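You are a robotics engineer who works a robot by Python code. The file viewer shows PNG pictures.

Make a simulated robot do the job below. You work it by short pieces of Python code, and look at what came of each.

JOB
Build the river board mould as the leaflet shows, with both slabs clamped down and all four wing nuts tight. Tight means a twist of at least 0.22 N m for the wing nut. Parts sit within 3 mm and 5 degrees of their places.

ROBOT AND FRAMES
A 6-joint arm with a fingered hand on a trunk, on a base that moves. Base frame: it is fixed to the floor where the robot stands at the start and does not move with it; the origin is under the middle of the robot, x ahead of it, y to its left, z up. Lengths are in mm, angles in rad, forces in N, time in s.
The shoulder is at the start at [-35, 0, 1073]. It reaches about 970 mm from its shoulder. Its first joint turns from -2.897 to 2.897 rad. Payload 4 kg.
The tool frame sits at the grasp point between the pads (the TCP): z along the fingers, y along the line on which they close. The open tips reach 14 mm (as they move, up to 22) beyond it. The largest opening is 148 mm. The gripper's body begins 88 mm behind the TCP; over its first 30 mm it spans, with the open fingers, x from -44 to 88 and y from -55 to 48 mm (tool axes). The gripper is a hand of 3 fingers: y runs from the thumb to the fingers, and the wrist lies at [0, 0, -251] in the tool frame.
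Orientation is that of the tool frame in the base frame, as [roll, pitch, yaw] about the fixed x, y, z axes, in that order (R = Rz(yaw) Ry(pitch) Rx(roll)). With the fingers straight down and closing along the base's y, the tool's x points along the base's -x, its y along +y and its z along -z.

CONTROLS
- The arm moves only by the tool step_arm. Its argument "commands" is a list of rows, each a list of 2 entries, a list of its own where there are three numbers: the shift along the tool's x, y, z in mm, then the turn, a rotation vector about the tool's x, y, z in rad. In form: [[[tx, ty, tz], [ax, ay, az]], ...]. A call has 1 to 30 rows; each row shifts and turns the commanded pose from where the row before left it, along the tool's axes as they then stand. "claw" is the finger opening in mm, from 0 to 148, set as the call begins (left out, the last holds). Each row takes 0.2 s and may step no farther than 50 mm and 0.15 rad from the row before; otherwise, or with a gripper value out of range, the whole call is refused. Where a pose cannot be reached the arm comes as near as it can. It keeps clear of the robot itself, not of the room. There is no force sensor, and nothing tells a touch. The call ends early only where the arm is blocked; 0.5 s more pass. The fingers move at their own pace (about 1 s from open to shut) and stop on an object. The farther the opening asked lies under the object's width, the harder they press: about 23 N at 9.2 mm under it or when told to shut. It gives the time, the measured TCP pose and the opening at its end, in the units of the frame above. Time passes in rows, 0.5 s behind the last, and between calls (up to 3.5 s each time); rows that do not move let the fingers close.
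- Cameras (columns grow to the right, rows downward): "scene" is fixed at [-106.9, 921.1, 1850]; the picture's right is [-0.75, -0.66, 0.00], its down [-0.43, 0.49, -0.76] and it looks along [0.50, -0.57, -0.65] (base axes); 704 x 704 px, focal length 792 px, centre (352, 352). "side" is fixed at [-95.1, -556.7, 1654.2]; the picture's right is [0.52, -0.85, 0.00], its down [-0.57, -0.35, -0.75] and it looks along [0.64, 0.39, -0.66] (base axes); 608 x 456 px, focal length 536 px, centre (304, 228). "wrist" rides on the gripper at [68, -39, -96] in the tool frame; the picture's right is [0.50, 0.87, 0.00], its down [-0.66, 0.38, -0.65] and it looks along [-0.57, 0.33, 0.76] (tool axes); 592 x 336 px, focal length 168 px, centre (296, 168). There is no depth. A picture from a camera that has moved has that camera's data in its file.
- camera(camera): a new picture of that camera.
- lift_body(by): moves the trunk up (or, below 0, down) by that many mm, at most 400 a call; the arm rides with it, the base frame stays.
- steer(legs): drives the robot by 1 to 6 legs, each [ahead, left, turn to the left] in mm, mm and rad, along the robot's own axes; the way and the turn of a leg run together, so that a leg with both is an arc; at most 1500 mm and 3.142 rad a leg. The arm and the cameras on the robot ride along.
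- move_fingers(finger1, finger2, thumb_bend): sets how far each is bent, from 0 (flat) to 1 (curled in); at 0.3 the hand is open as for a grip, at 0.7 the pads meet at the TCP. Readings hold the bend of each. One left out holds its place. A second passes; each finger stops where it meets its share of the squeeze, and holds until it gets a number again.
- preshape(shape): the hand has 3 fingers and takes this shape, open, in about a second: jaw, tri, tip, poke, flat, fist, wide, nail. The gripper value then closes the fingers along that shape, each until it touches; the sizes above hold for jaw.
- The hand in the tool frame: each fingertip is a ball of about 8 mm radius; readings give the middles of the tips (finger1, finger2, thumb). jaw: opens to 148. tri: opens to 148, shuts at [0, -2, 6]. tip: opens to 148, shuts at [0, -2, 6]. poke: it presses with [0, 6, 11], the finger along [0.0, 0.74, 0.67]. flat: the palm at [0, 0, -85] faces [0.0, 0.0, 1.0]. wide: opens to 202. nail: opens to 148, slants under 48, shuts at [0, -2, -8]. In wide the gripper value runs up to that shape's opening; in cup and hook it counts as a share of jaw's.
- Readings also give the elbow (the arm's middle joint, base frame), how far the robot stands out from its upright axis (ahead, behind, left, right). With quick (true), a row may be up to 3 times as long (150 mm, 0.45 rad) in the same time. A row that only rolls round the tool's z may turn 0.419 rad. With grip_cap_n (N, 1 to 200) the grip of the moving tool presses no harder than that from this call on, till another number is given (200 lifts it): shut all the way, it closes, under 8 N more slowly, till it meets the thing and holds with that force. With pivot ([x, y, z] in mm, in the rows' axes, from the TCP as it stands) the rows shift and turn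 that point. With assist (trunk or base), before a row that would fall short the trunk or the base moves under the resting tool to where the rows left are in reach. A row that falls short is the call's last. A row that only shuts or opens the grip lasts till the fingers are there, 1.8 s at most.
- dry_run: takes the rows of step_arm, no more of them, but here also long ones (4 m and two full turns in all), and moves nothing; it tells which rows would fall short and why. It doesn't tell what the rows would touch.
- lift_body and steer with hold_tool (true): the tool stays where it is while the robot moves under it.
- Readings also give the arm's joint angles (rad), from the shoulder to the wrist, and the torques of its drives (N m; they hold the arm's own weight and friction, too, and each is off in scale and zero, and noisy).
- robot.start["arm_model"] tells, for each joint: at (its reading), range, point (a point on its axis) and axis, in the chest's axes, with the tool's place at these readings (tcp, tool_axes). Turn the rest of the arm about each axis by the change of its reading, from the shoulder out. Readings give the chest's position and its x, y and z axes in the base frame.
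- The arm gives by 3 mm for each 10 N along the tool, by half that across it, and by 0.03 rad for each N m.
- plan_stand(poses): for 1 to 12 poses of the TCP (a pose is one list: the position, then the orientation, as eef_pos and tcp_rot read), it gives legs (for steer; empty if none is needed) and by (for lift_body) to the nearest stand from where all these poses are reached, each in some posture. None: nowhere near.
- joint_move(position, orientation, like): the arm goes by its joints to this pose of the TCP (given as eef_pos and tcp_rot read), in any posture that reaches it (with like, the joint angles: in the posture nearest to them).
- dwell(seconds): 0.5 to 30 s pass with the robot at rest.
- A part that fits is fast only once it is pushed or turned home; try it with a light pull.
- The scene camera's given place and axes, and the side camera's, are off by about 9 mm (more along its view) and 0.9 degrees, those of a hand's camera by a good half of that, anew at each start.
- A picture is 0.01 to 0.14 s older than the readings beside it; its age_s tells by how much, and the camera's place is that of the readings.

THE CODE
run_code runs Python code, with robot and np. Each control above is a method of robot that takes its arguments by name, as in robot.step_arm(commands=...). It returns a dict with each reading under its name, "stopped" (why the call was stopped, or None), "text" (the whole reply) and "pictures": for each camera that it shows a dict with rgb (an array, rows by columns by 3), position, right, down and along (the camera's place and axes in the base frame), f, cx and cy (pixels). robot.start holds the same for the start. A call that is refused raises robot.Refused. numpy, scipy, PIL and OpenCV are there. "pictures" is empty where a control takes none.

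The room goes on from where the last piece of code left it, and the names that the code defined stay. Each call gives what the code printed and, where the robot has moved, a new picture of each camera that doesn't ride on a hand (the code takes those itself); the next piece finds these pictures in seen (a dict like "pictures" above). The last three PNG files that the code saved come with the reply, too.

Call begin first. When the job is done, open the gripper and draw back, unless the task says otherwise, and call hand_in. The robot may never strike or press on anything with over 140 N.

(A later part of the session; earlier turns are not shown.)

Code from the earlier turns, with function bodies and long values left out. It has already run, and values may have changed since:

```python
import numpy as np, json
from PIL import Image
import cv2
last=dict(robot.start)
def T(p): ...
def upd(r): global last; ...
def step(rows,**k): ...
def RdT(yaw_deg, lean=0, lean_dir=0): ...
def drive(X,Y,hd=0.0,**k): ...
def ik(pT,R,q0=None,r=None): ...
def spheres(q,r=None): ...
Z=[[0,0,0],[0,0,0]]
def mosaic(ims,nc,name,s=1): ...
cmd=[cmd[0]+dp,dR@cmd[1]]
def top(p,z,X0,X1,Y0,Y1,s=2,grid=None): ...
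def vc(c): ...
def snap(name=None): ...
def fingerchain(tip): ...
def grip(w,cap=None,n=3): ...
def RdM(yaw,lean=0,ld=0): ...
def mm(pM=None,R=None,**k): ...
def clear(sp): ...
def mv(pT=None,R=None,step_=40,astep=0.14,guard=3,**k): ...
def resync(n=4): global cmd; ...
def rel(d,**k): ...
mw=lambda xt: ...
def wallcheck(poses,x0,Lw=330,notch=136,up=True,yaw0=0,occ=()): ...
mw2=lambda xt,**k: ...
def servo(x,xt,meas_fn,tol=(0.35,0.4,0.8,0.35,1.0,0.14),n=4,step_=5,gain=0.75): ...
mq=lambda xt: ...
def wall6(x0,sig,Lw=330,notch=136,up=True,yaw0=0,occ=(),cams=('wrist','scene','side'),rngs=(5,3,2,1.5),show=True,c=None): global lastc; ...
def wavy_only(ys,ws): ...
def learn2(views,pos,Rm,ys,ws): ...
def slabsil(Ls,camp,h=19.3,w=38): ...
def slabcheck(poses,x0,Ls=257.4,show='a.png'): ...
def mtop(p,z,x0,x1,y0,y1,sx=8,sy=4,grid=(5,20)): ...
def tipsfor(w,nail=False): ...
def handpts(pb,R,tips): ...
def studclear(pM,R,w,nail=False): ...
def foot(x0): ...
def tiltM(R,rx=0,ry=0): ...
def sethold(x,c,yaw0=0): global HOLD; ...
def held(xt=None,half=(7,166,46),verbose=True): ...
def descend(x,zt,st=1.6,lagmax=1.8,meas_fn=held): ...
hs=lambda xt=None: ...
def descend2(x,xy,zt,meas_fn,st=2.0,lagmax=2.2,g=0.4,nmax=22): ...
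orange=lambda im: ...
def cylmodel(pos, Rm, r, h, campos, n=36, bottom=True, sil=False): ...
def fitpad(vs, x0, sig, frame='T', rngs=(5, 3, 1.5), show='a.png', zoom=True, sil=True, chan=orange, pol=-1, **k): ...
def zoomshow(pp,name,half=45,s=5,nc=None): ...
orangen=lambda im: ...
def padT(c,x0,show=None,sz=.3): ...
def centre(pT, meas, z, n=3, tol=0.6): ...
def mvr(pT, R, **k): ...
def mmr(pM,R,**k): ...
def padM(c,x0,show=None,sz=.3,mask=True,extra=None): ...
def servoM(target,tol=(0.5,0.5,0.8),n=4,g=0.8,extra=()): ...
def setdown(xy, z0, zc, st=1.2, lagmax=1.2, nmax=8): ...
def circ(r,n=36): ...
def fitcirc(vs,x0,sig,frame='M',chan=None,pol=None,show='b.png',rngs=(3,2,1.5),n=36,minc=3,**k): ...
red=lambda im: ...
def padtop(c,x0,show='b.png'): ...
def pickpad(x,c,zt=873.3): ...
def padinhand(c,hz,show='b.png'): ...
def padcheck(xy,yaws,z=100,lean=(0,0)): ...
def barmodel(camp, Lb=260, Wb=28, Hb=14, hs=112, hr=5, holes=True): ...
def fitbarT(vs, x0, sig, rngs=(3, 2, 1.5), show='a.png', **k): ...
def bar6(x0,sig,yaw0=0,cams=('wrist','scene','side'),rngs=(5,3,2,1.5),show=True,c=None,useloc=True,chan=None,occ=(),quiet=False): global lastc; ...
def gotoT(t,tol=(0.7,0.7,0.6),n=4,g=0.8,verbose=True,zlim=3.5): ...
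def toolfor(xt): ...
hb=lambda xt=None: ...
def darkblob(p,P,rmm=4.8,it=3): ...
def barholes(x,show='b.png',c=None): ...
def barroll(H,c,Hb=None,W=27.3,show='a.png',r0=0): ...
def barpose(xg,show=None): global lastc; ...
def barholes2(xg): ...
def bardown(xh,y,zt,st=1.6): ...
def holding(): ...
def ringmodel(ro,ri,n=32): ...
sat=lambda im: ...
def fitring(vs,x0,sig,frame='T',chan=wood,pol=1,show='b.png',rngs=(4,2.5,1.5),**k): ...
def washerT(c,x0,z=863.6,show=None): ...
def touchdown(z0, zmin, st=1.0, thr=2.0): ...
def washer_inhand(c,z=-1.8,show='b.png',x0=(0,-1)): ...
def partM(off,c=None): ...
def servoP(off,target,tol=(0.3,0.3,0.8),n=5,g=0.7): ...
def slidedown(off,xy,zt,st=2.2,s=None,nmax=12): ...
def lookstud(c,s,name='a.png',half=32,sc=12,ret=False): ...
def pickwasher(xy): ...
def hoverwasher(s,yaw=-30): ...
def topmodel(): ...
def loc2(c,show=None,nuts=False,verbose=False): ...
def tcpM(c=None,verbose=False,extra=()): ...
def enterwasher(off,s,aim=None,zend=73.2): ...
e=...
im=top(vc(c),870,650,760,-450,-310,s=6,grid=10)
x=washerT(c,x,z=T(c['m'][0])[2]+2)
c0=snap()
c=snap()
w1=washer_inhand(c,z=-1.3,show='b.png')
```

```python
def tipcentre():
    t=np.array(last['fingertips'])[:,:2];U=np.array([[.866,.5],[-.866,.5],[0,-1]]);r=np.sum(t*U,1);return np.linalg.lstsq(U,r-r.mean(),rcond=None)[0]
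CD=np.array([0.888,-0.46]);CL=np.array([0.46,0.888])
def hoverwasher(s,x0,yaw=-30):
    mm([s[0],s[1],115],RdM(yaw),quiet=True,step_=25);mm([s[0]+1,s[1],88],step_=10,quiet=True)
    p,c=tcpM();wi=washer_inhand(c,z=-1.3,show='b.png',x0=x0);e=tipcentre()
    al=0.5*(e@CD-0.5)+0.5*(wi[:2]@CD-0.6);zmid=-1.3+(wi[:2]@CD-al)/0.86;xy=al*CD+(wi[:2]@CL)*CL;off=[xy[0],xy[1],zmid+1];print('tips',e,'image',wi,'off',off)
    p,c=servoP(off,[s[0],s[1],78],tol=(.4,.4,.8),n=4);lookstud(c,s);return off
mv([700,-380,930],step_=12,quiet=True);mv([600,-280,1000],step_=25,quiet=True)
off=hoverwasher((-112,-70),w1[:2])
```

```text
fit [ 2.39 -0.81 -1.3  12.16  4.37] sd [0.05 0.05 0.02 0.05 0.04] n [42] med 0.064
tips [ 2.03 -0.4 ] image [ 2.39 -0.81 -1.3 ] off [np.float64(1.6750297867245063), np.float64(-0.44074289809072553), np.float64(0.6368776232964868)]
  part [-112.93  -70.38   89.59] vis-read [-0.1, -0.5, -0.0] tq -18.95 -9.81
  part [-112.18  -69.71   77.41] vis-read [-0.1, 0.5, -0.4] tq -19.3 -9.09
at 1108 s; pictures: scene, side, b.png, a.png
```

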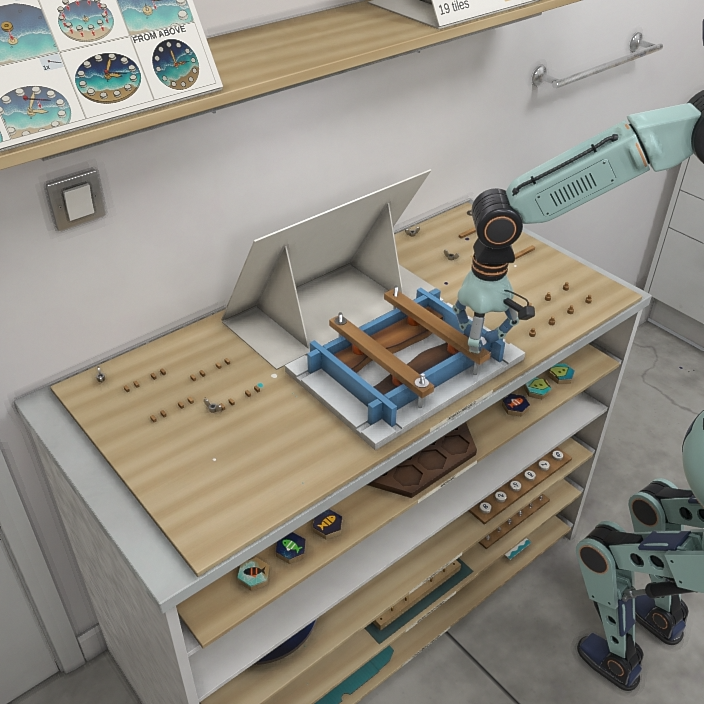

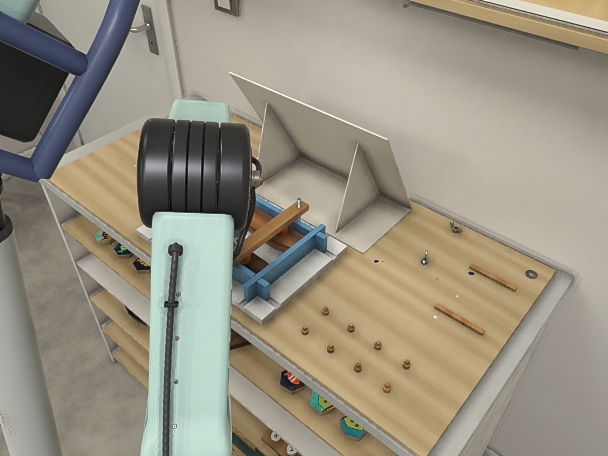

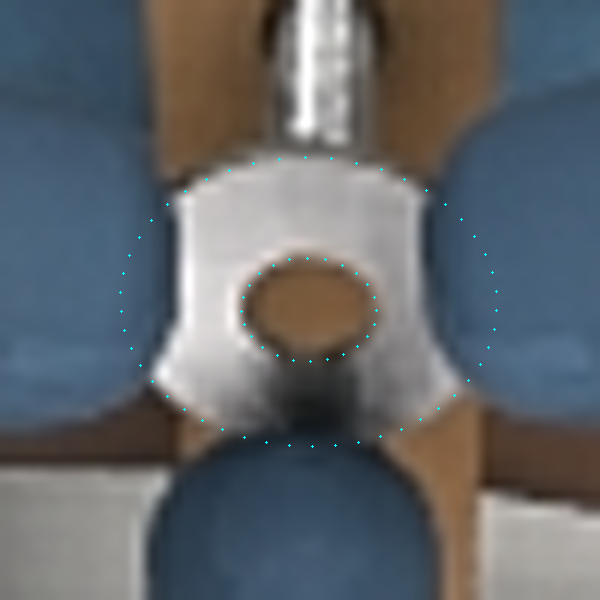

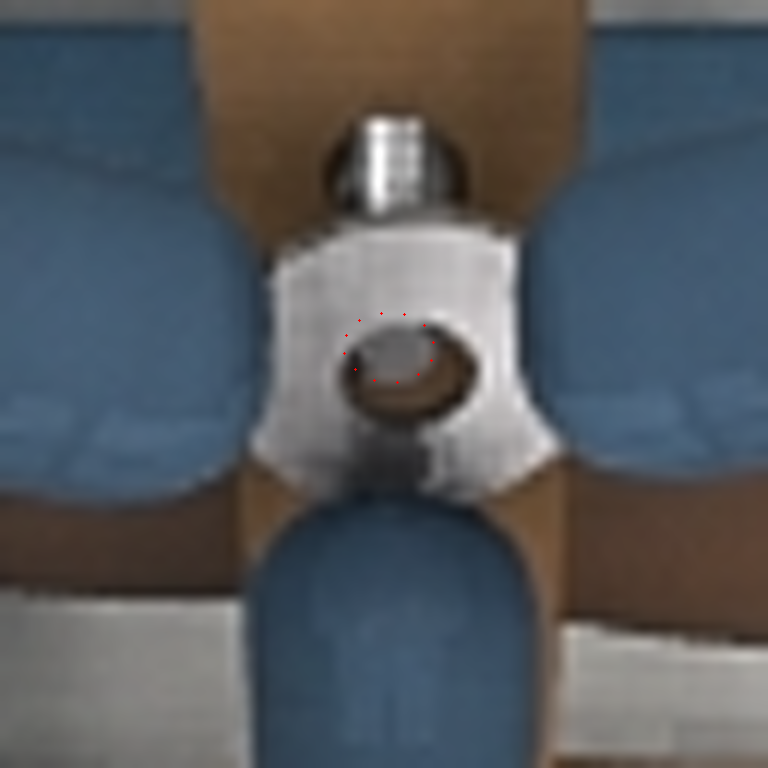

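```python
p,c=servoP(off,[-111.7,-70.5,77.6],tol=(.4,.4,.8),n=2)
p,c,blocked=enterwasher(off,(-112,-70),aim=(-111.7,-70.5),zend=72.8)
```

```text
part [-112.17  -69.71   77.43] vis-read [-0.1, 0.5, -0.4] tq -19.3 -9.09
  part [-112.12  -69.82   77.49] vis-read [0.0, 0.5, -0.4] tq -20.01 -9.4
  part [-111.32  -70.67   77.28] vis-read [0.5, 0.3, -1.3] tq -19.37 -9.85
  part [-112.53  -71.31   76.28] dtq -0.4 16.5
  part [-111.33  -70.6    75.32] dtq -0.2 16.5
  part [-112.52  -70.     73.29] dtq -0.0 16.5
  part [-112.2   -70.28   72.22] dtq 0.1 16.5
at 1111 s; pictures: scene, side, a.png
```

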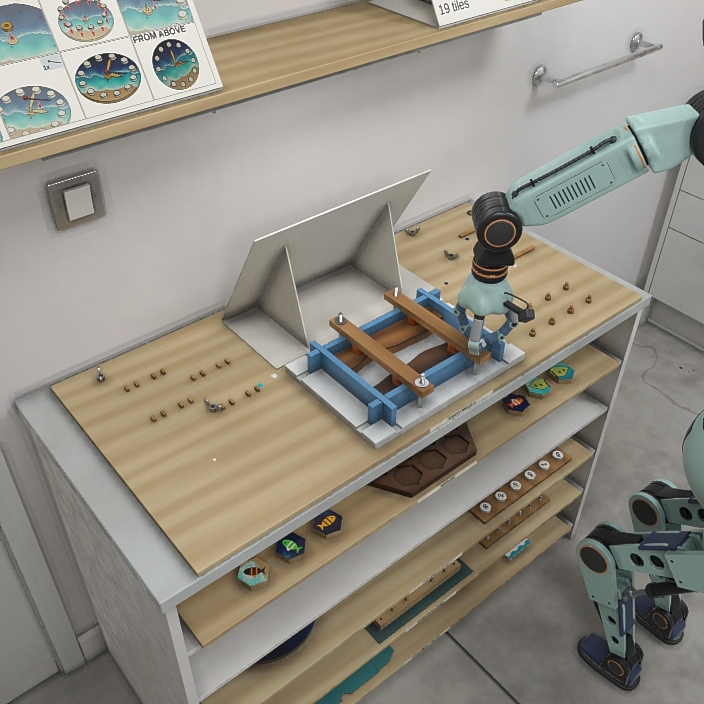

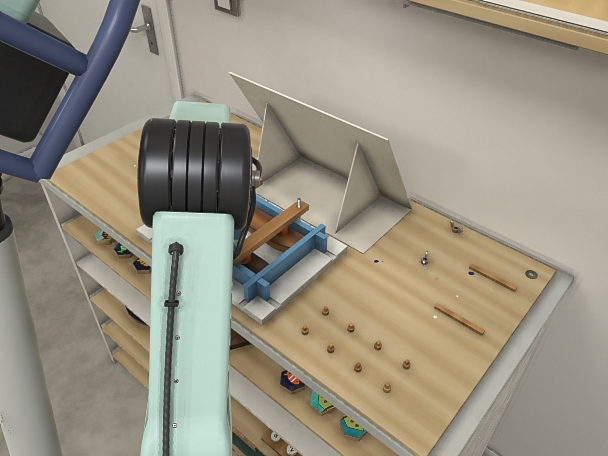

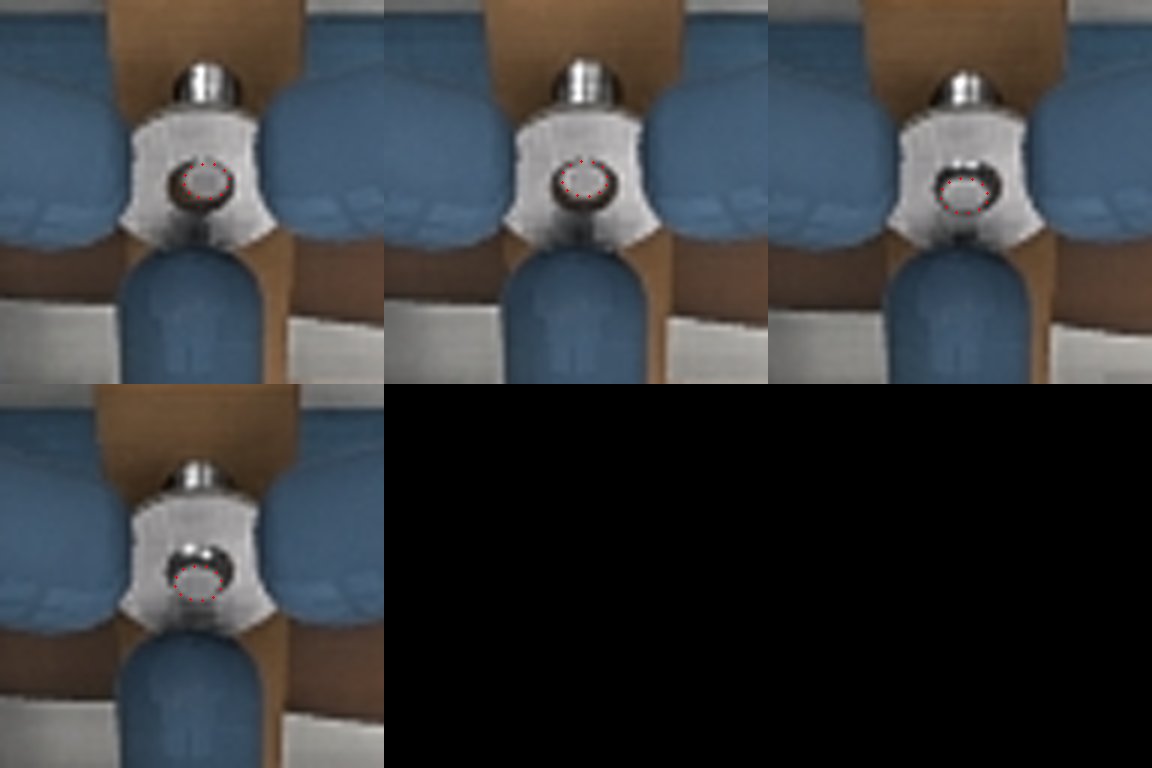

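```python
p,c,ims=slidedown(off,[-112.0,-70.4],56.0,s=(-112,-70))
grip(32,n=3);rel([0,0,30],step_=8);p,c=tcpM();lookstud(c,(-112,-70),half=50,sc=6,name='b.png')
rel([0,0,30]);mv([600,-330,1000],RdT(0),quiet=True)
upd(robot.preshape(shape='poke'));print(last['fingertips'],last['bend'],last['width'])
mv([720,-400,960],RdT(60,24,-5));c=snap('a.png')
```

```text
part [-111.48  -70.87   69.97] dtq 0.2 16.5
  part [-111.64  -69.49   68.19] dtq 0.1 16.7
  part [-111.73  -69.5    66.03] dtq -0.6 16.7
  part [-111.5   -69.59   63.53] dtq 0.1 16.9
  part [-111.15  -71.09   61.44] dtq -0.4 16.9
  part [-111.9   -70.65   58.63] dtq -0.5 16.9
  part [-111.83  -70.67   56.06] dtq 0.2 16.9
grip 30.8 [[21.5, 12.0, -6.8], [-21.0, 11.8, -7.8], [0.1, -23.2, -8.1]] 
[[15.5, 8.4, -30.8], [-16.7, 9.1, -31.4], [0.2, 4.1, 4.8]] [0.78, 0.78, 0.94] 0.0
mv [ 720. -400.  960.] err [1.06 1.43 1.4 ] [-2.04 -0.1   4.37] w 0.0 q [0.1, 0.39, 0.0, 1.57, 0.02, 0.58, -2.72]
at 1125 s; pictures: scene, side, b.png, a.png
```

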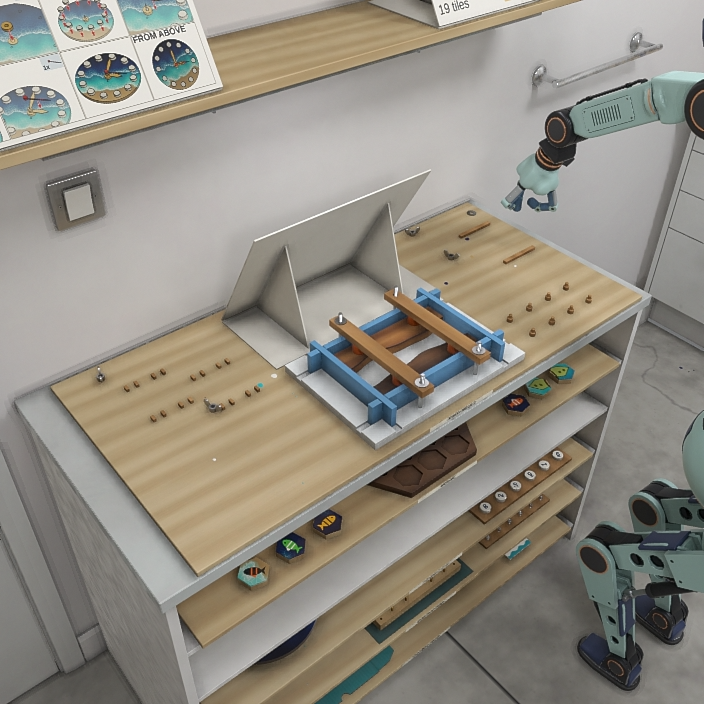

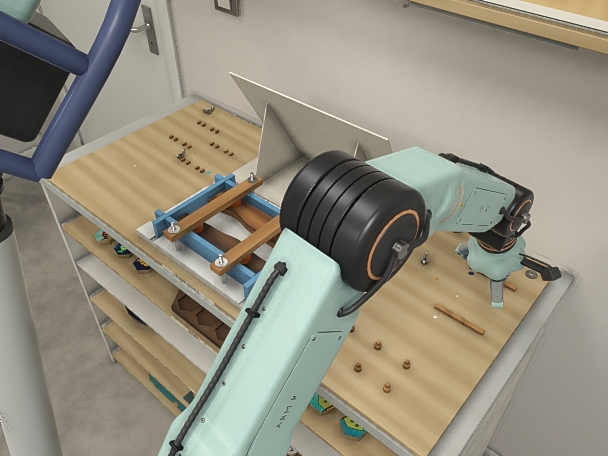

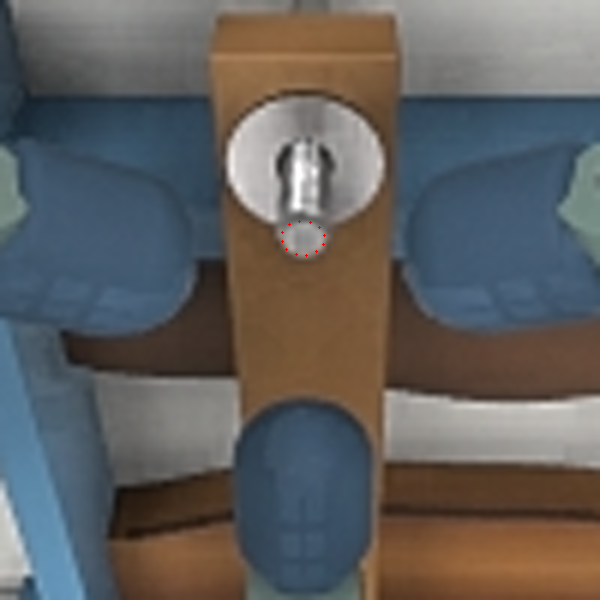

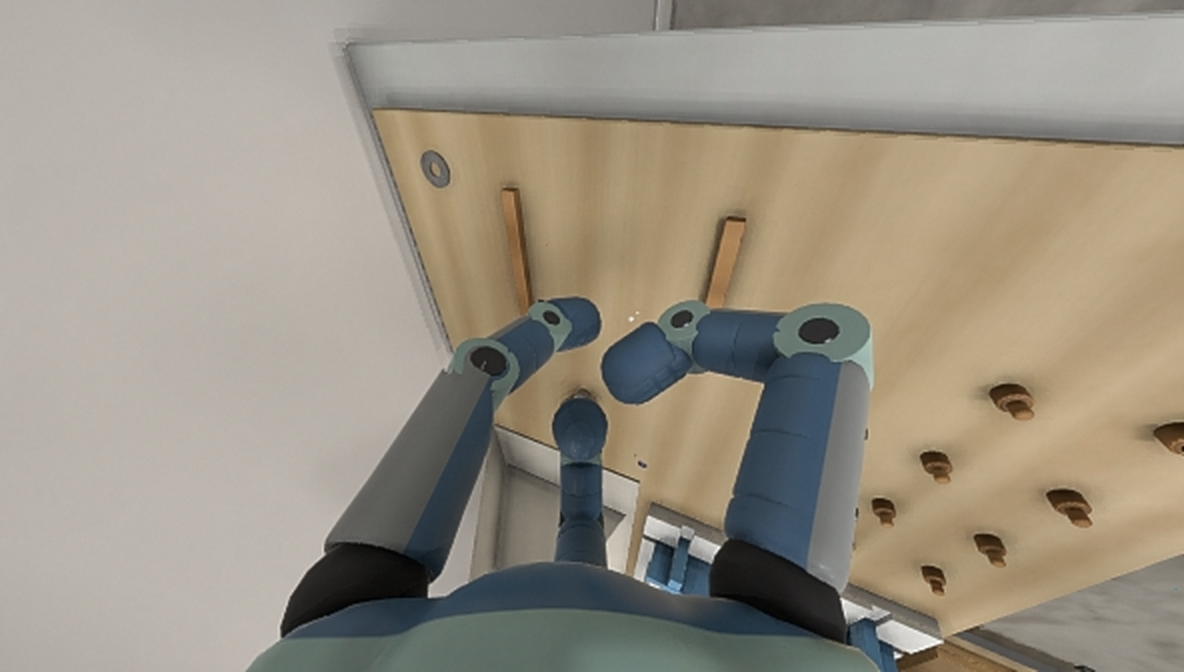

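```python
TH=np.array([0.2,4.1,4.8]);RP=RdT(60,24,-5)
def thumbT(c): return T(c['m'][0]+c['m'][1]@TH)
w4=np.array([880.3,-425.])
mv(np.r_[w4,900]-T(RP@TH)+[-25,0,0],RP,step_=25);mv(np.r_[w4,888]-T(RP@TH),step_=10)
for i in range(3):
    c=snap();x=washerT(c,w4,show='b.png');w4=x[:2];e=w4-thumbT(c)[:2];print(x,thumbT(c),e)
    if np.abs(e).max()<0.7: break
    mv(T(cmd[0])+[e[0]*.8,e[1]*.8,0],quiet=True)
Image.fromarray(c['rgb']).resize((1184,672),Image.LANCZOS).save('a.png')
```

```text
mv [ 856.7 -426.7  905.9] err [-0.78  0.58 -0.73] [-1.57  0.77  1.54] w 0.0 q [0.12, 0.86, 0.0, 0.85, 0.04, 0.84, -2.74] 
mv [ 881.7 -426.7  893.9] err [-1.73  1.23 -0.13] [-2.46  1.24  2.54] w 0.0 q [0.12, 1.0, 0.0, 0.6, 0.03, 0.95, -2.73] 
[ 878.83 -425.47  863.6    11.81    4.38] [ 878.98 -424.58  888.69] [-0.15 -0.89]
[ 879.35 -424.89  863.6    11.88    4.38] [ 879.66 -425.77  888.93] [-0.31  0.88]
[ 880.1  -424.37  863.6    11.92    4.45] [ 879.65 -424.78  889.39] [0.45 0.41]
at 1128 s; pictures: scene, side, b.png, a.png
```

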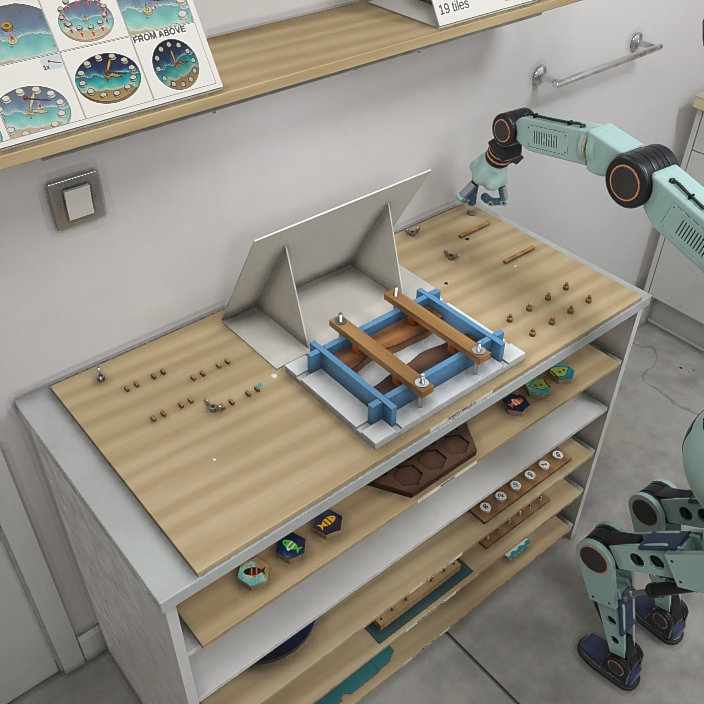

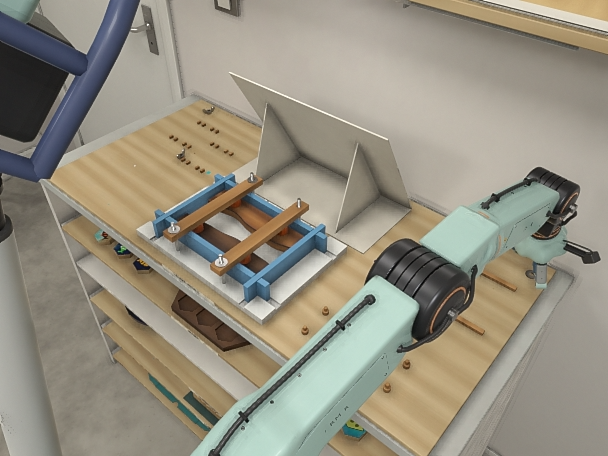

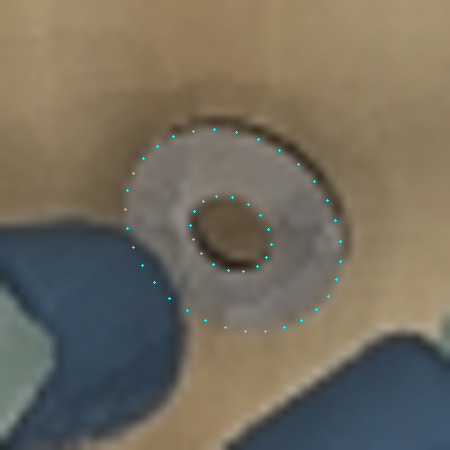

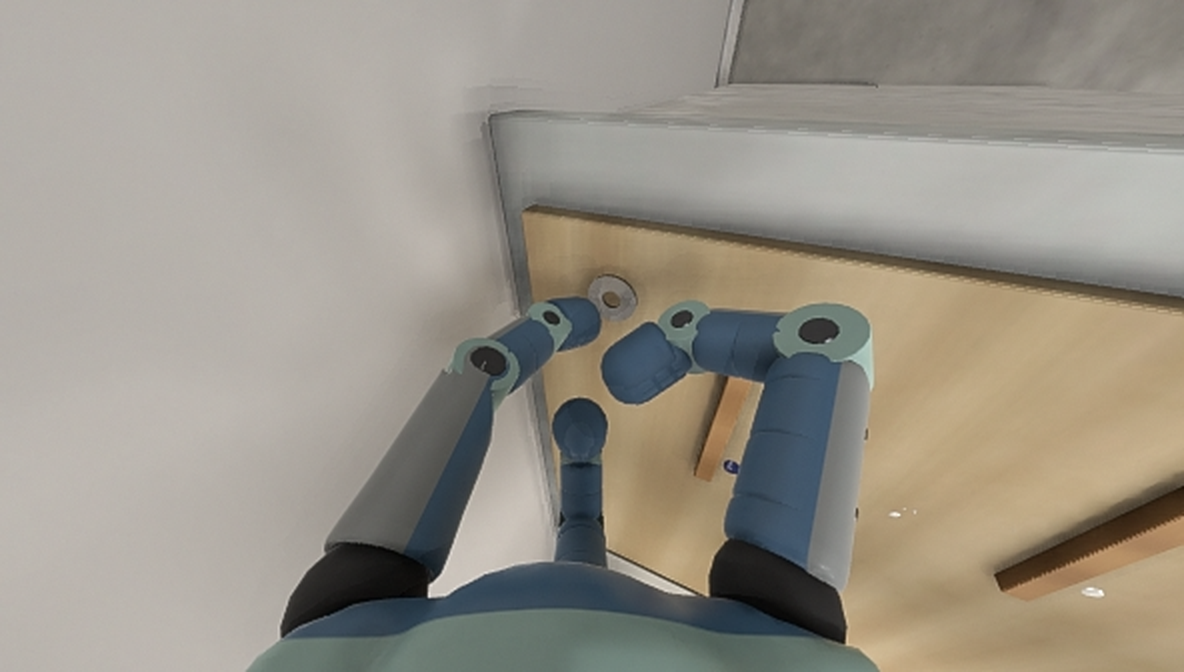

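```python
mv(T(cmd[0])+[0.3,0.2,-12],step_=4,quiet=True)
c=touchdown(0,T(cmd[0])[2]-12,thr=3.0);print(thumbT(c));ims=[c['rgb'][110:210,240:360]];tq0=last['joint torques'][1]
for d in ([-6,-2,0],[-8,-4,0],[-10,-5,0]):
    mv(T(cmd[0])+d,step_=2,quiet=True);c=snap();print(thumbT(c),last['joint torques'][1]-tq0,last['fingertips'][2]);ims.append(c['rgb'][110:210,240:360])
mosaic(ims,2,'a.png',5)
```

```text
cmd 880.9 at [ 881.03 -426.05  881.36] dtq 0.2 [-31.8, -32.2, 5.5]
  cmd 879.9 at [ 880.86 -427.61  880.12] dtq 0.5 [-31.8, -32.2, 5.5]
  cmd 878.9 at [ 881.5  -426.62  879.64] dtq 0.5 [-31.8, -32.2, 5.5]
  cmd 877.9 at [ 881.5  -426.62  879.63] dtq 0.4 [-31.8, -32.2, 5.5]
  cmd 876.9 at [ 881.59 -426.62  879.2 ] dtq 1.5 [-31.8, -32.2, 5.5]
  cmd 875.9 at [ 881.61 -426.9   879.25] dtq 3.7 [-31.8, -32.2, 5.5]
[ 880.25 -425.23  873.31]
[ 874.38 -427.18  873.2 ] -0.3200000000000003 [-0.5, -1.3, 5.7]
[ 865.   -430.86  872.35] 1.629999999999999 [0.0, -0.5, 6.0]
[ 856.62 -435.34  872.27] 0.5599999999999987 [0.0, -0.5, 6.0]
at 1137 s; pictures: scene, side, a.png
```

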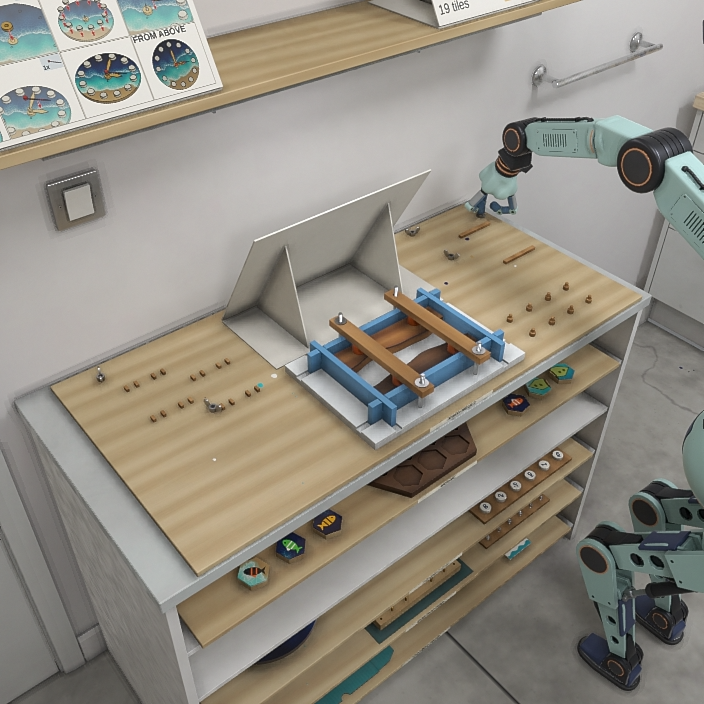

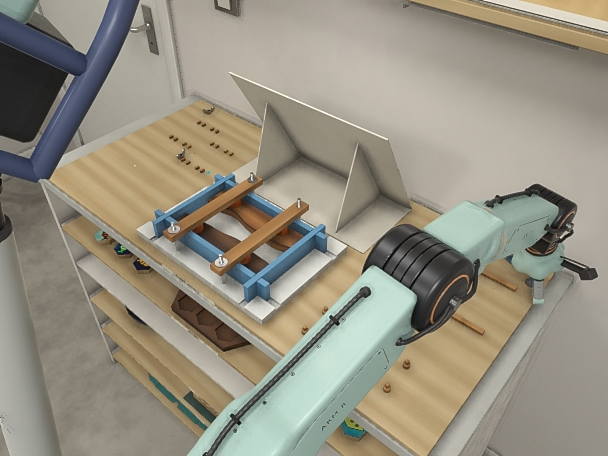

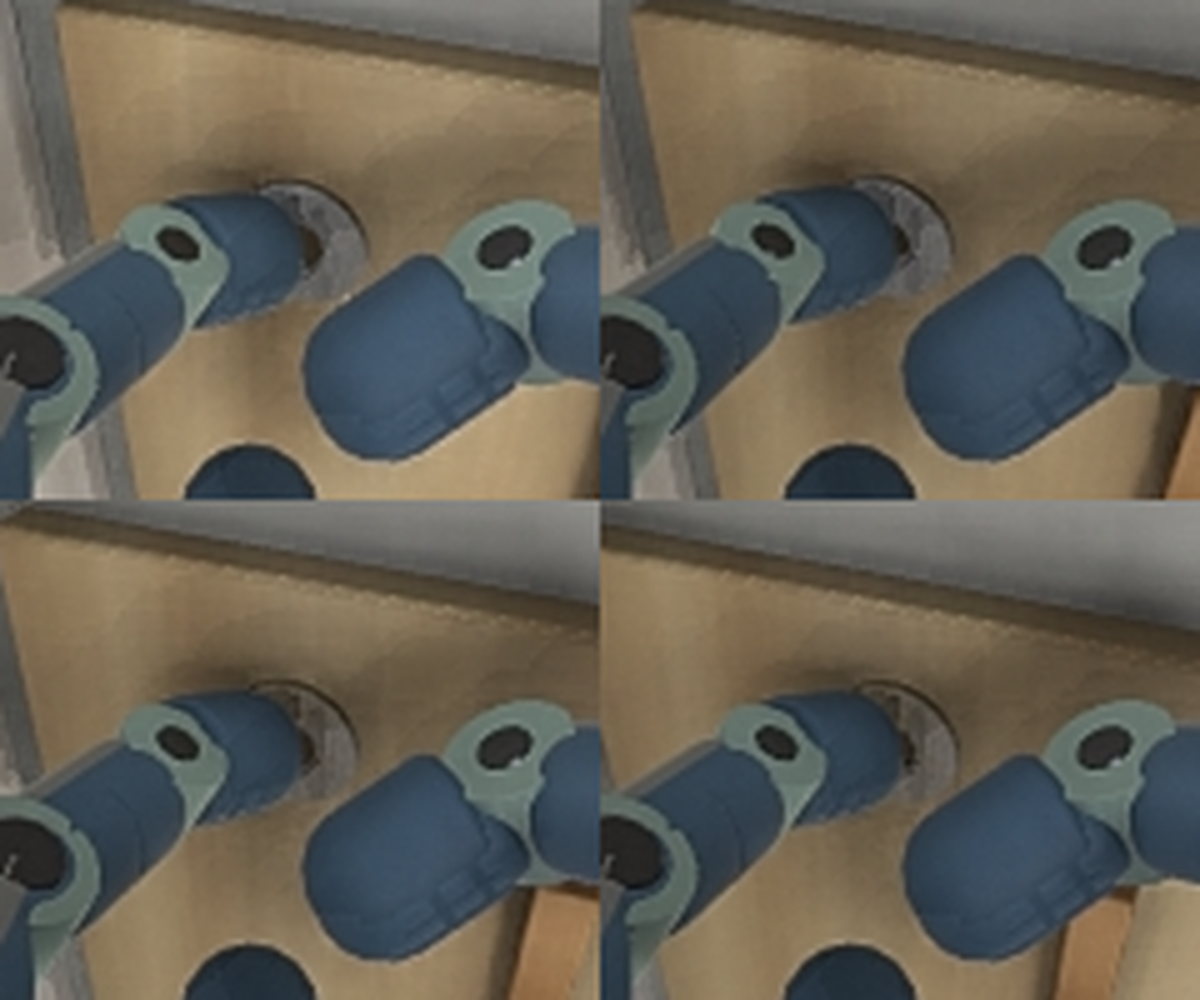

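```python
x=washerT(c,thumbT(c)[:2]+[2,0]);print(x);wo=x[:2]-thumbT(c)[:2];ims=[]
def dragto(xy):
    global c,x
    d=np.array(xy)-(thumbT(c)[:2]+wo);mv(T(cmd[0])+[d[0],d[1],0],step_=3,quiet=True);c=snap();x=washerT(c,thumbT(c)[:2]+wo)
    print(thumbT(c),'washer',x[:2],'tq',last['joint torques'][1],last['fingertips'][2]);ims.append(c['rgb'][110:210,240:360])
for xy in ([845,-439],[825,-439],[805,-439],[785,-439]): dragto(xy)
mosaic(ims,2,'a.png',5)
```

```text
[ 858.22 -435.18  863.6    12.55    4.2 ]
[ 841.98 -439.28  872.89] washer [ 844.46 -439.48] tq -22.78 [0.0, -0.5, 6.0]
[ 824.2  -438.94  872.91] washer [ 826.02 -438.79] tq -23.26 [0.0, -0.5, 6.0]
[ 804.66 -439.34  873.17] washer [ 807.41 -439.81] tq -22.58 [0.0, -0.5, 6.0]
[ 783.2  -439.31  871.75] washer [ 784.36 -440.41] tq -21.7 [0.0, -0.5, 6.0]
at 1144 s; pictures: scene, side, a.png
```

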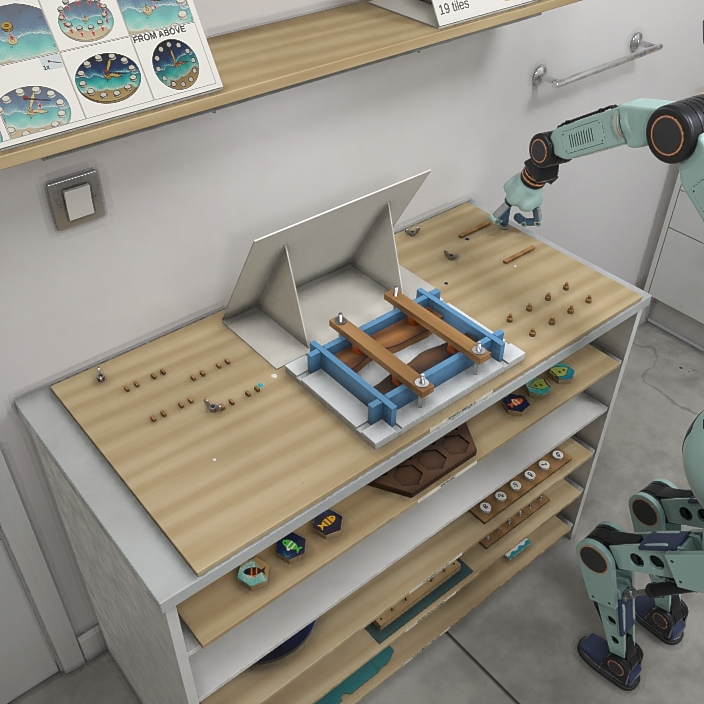

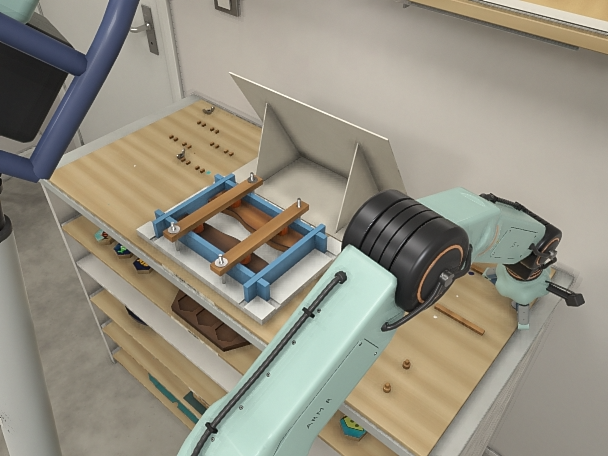

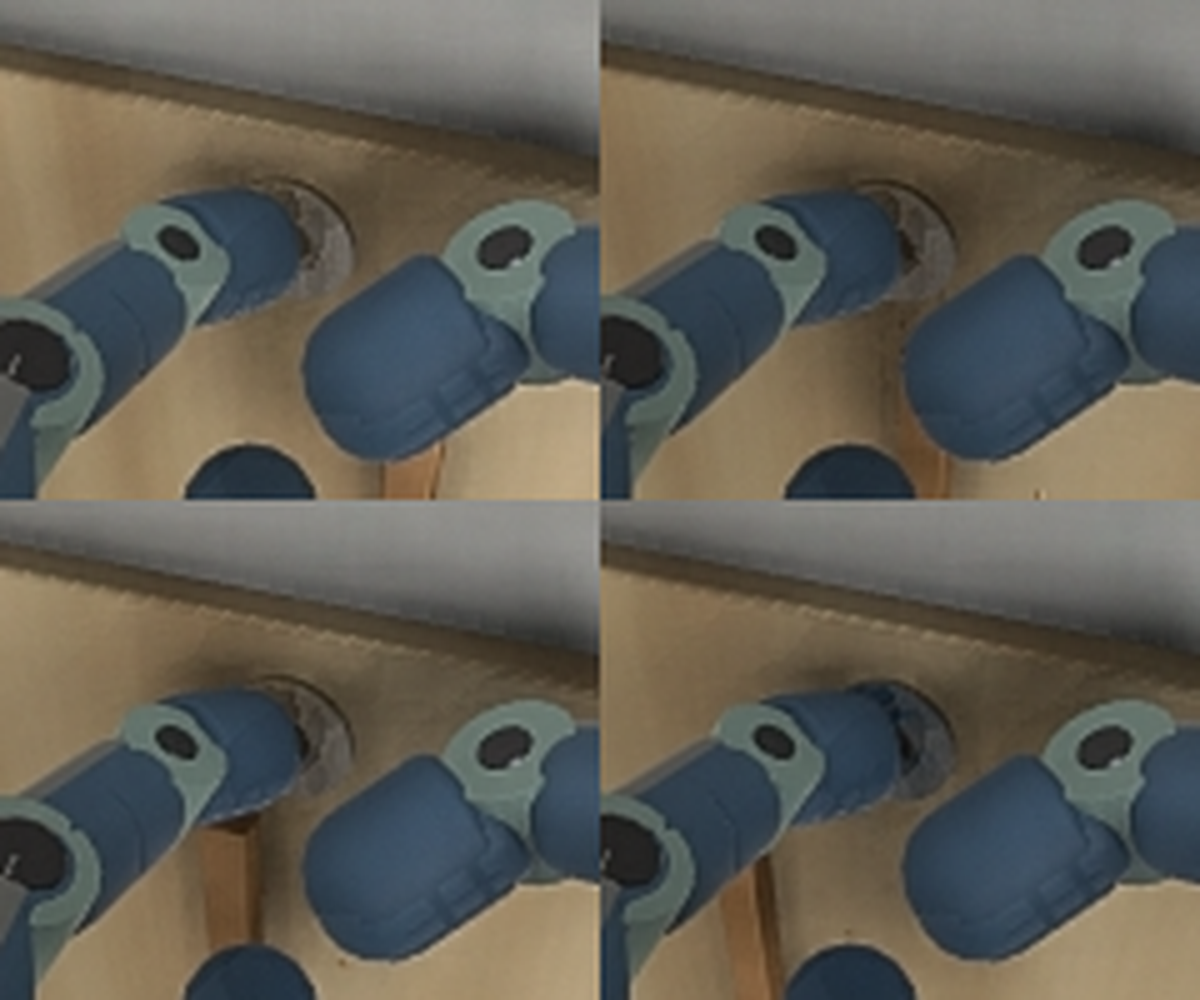

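```python
ims=[]
for xy in ([765,-420],[742,-390]): dragto(xy)
mv(T(cmd[0])+[0,0,15],step_=4,quiet=True);mv([735,-390,930],RdT(-30),quiet=True)
upd(robot.preshape(shape='nail'));grip(35,n=7)
mv([742,-390,880],quiet=True,step_=12)
w1=pickwasher(x[:2])
```

```text
[ 762.45 -421.52  871.66] washer [ 763.93 -420.47] tq -23.76 [0.0, -0.5, 6.0]
[ 740.11 -389.07  871.94] washer [ 745.86 -388.08] tq -22.52 [0.0, -0.5, 6.0]
grip 35.4 [[22.1, 13.0, -8.0], [-22.3, 13.5, -8.3], [0.3, -25.9, -7.8]] 
  offset [  4.67   3.1  -10.95]
  offset [-0.9   1.27 -3.83]
  offset [-1.48 -0.53 -1.63]
  cmd 862.5 at [ 742.41 -387.37  863.13] dtq -0.3 [-8.0, -8.3, -7.8]
  cmd 861.5 at [ 742.4  -387.32  863.12] dtq -0.1 [-8.0, -8.3, -7.8]
  cmd 860.5 at [ 743.15 -386.35  861.51] dtq 0.3 [-8.0, -8.3, -7.8]
  cmd 859.5 at [ 743.54 -386.95  861.89] dtq 0.6 [-8.0, -8.3, -7.8]
  cmd 858.5 at [ 743.5  -386.97  861.79] dtq 2.3 [-8.0, -8.3, -7.8]
off centre [-0.87 -0.72]
18.6 [[12.9, 8.2, -8.3], [-15.4, 9.5, -8.2], [-0.5, -16.3, -9.1]]
fit [-2.19 -0.6  -2.3  12.39  3.85] sd [0.05 0.06 0.02 0.06 0.05] n [37] med 0.12
fit [-1.7  -0.75 -2.3  12.21  3.71] sd [0.06 0.06 0.02 0.07 0.05] n [39] med 0.159
at 1168 s; pictures: scene, side, b.png
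```

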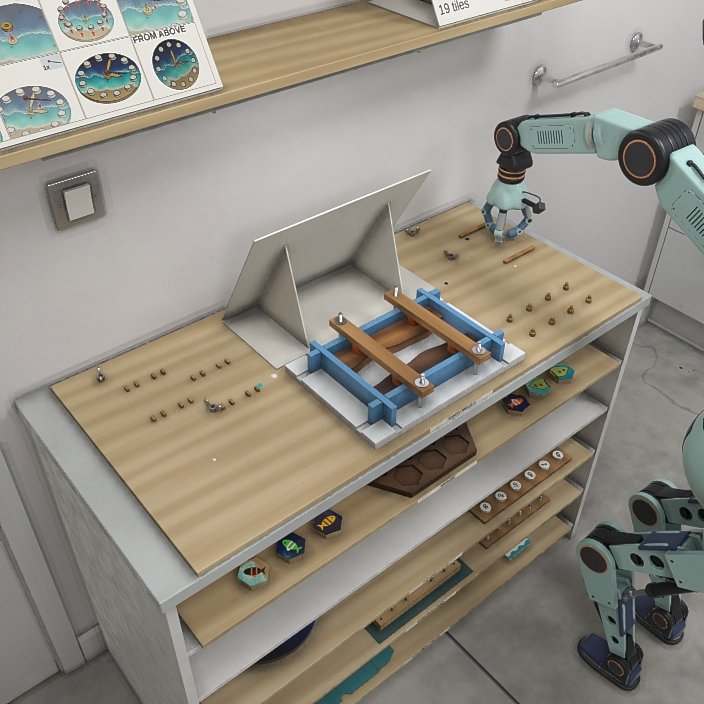

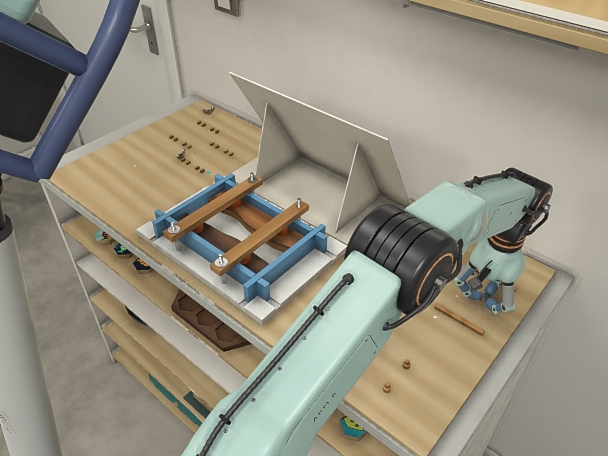

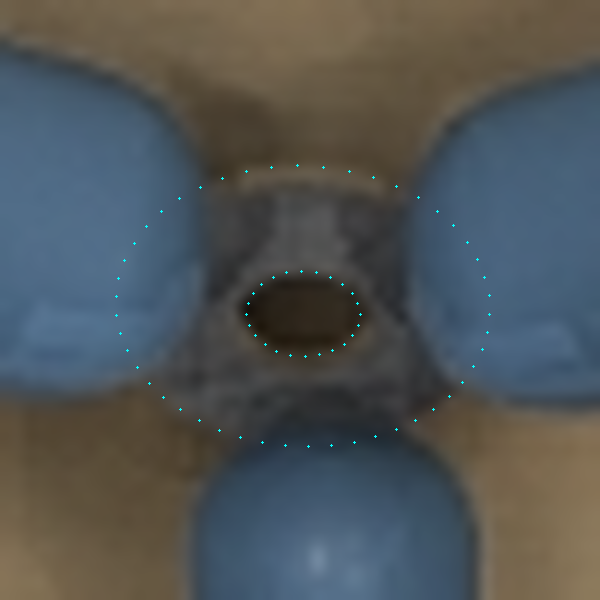

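```python
import inspect
print(T(np.array(last['eef_pos'])), last['tcp_rot'], w1)
```

```text
[ 744.49 -384.53  874.5 ] [-3.139, -0.002, 2.45] [-1.7  -0.75 -2.3 ]
at 1168 s; pictures: none, as the robot has not moved
```

```python
mv([700,-380,930],step_=20); mv([530,-330,1020])
drive(110,-60); resync()
print(last['width'], last['fingertips'])
c=snap('b.png')
```

```text
mv [ 700. -380.  930.] err [0.14 1.23 2.6 ] [-1.25  3.03  4.79] w 18.3 q [0.07, 0.61, 0.0, 1.19, 0.01, 1.16, -1.11] 
mv [ 530. -330. 1020.] err [-0.66 -1.33  0.8 ] [-2.25  1.29  4.79] w 18.4 q [-0.02, 0.08, 0.0, 1.8, -0.0, 1.08, -1.01] 
base [107.999, -62.767, 0.016] None
t 1174.2 T [ 526.7  -43.7 1021.8] z-axis [-0.002, -0.002, -1.0] yaw -29.6 w 18.3 q [-0.021, 0.075, 0.0, 1.803, -0.005, 1.084, -1.012] stopped None
resync [-0.01 -0.17 -0.67  0.43 -1.96 -0.64] [0.24 0.78 0.76 1.61 1.98 2.79]
17.6 [[13.1, 6.5, -7.7], [-15.4, 7.3, -7.8], [-0.3, -18.2, -8.3]]
at 1179 s; pictures: scene, side, b.png
```

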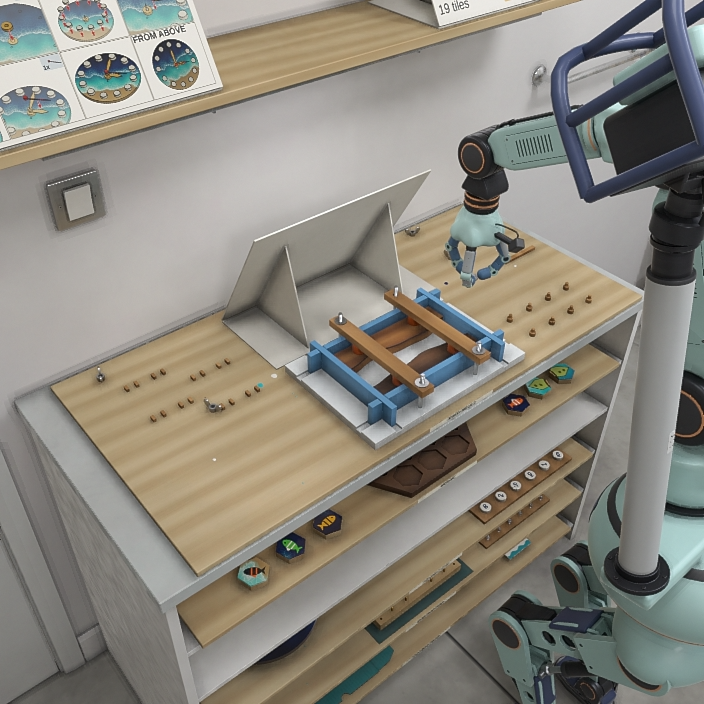

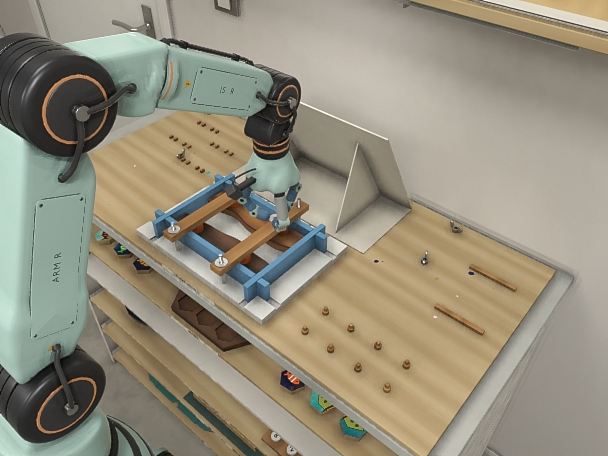

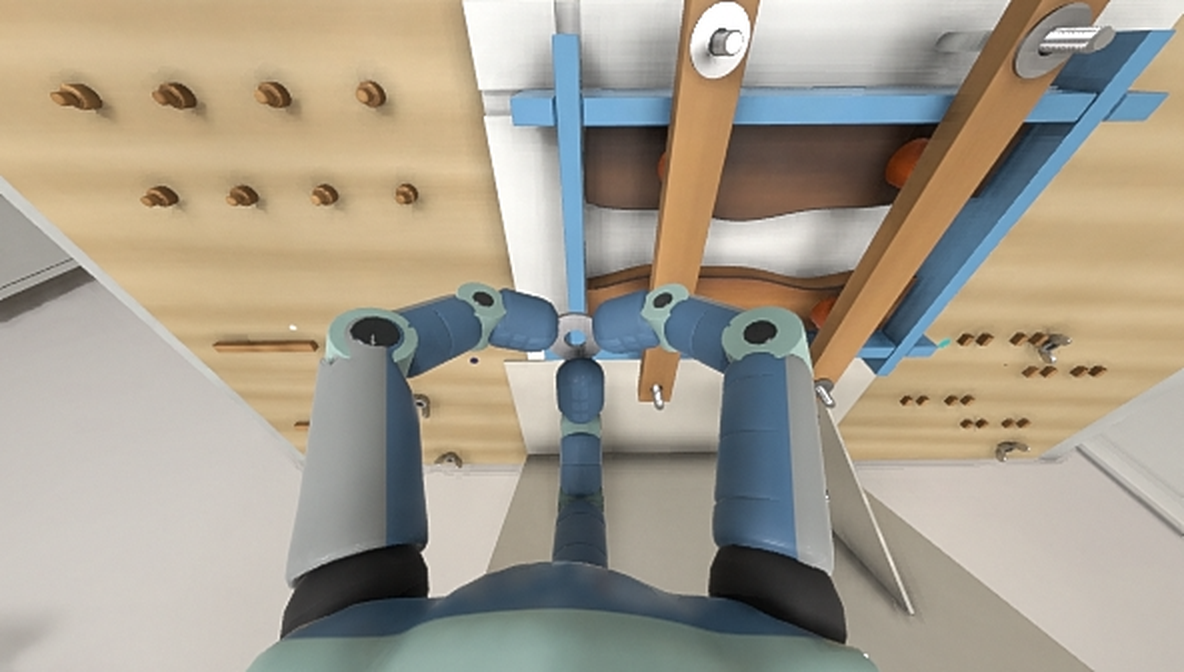

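```python
print(tipcentre())
off=hoverwasher((112,-70),w1[:2]+np.array([0,-1.5]))
```

```text
[-1.38 -1.61]
fit [-1.82 -1.1  -1.3  12.31  4.01] sd [0.06 0.06 0.02 0.07 0.05] n [44] med 0.168
tips [-1.86 -1.33] image [-1.82 -1.1  -1.3 ] off [np.float64(-2.2775132564877527), np.float64(-0.8619477873866739), np.float64(0.3005503577102079)]
  part [114.69 -71.7   87.6 ] vis-read [-0.6, 1.2, -0.5] tq -24.32 -10.09
  part [112.07 -69.35  78.62] vis-read [-0.5, 0.1, 0.3] tq -24.04 -9.93
  part [111.24 -70.02  78.49] vis-read [-1.4, 0.6, 0.3] tq -24.17 -9.91
  part [111.35 -70.05  78.45] vis-read [-1.4, 0.5, 0.3] tq -23.67 -10.15
  part [111.31 -70.03  78.45] vis-read [-1.5, 0.5, 0.3] tq -23.74 -10.1
at 1184 s; pictures: scene, side, b.png, a.png
```

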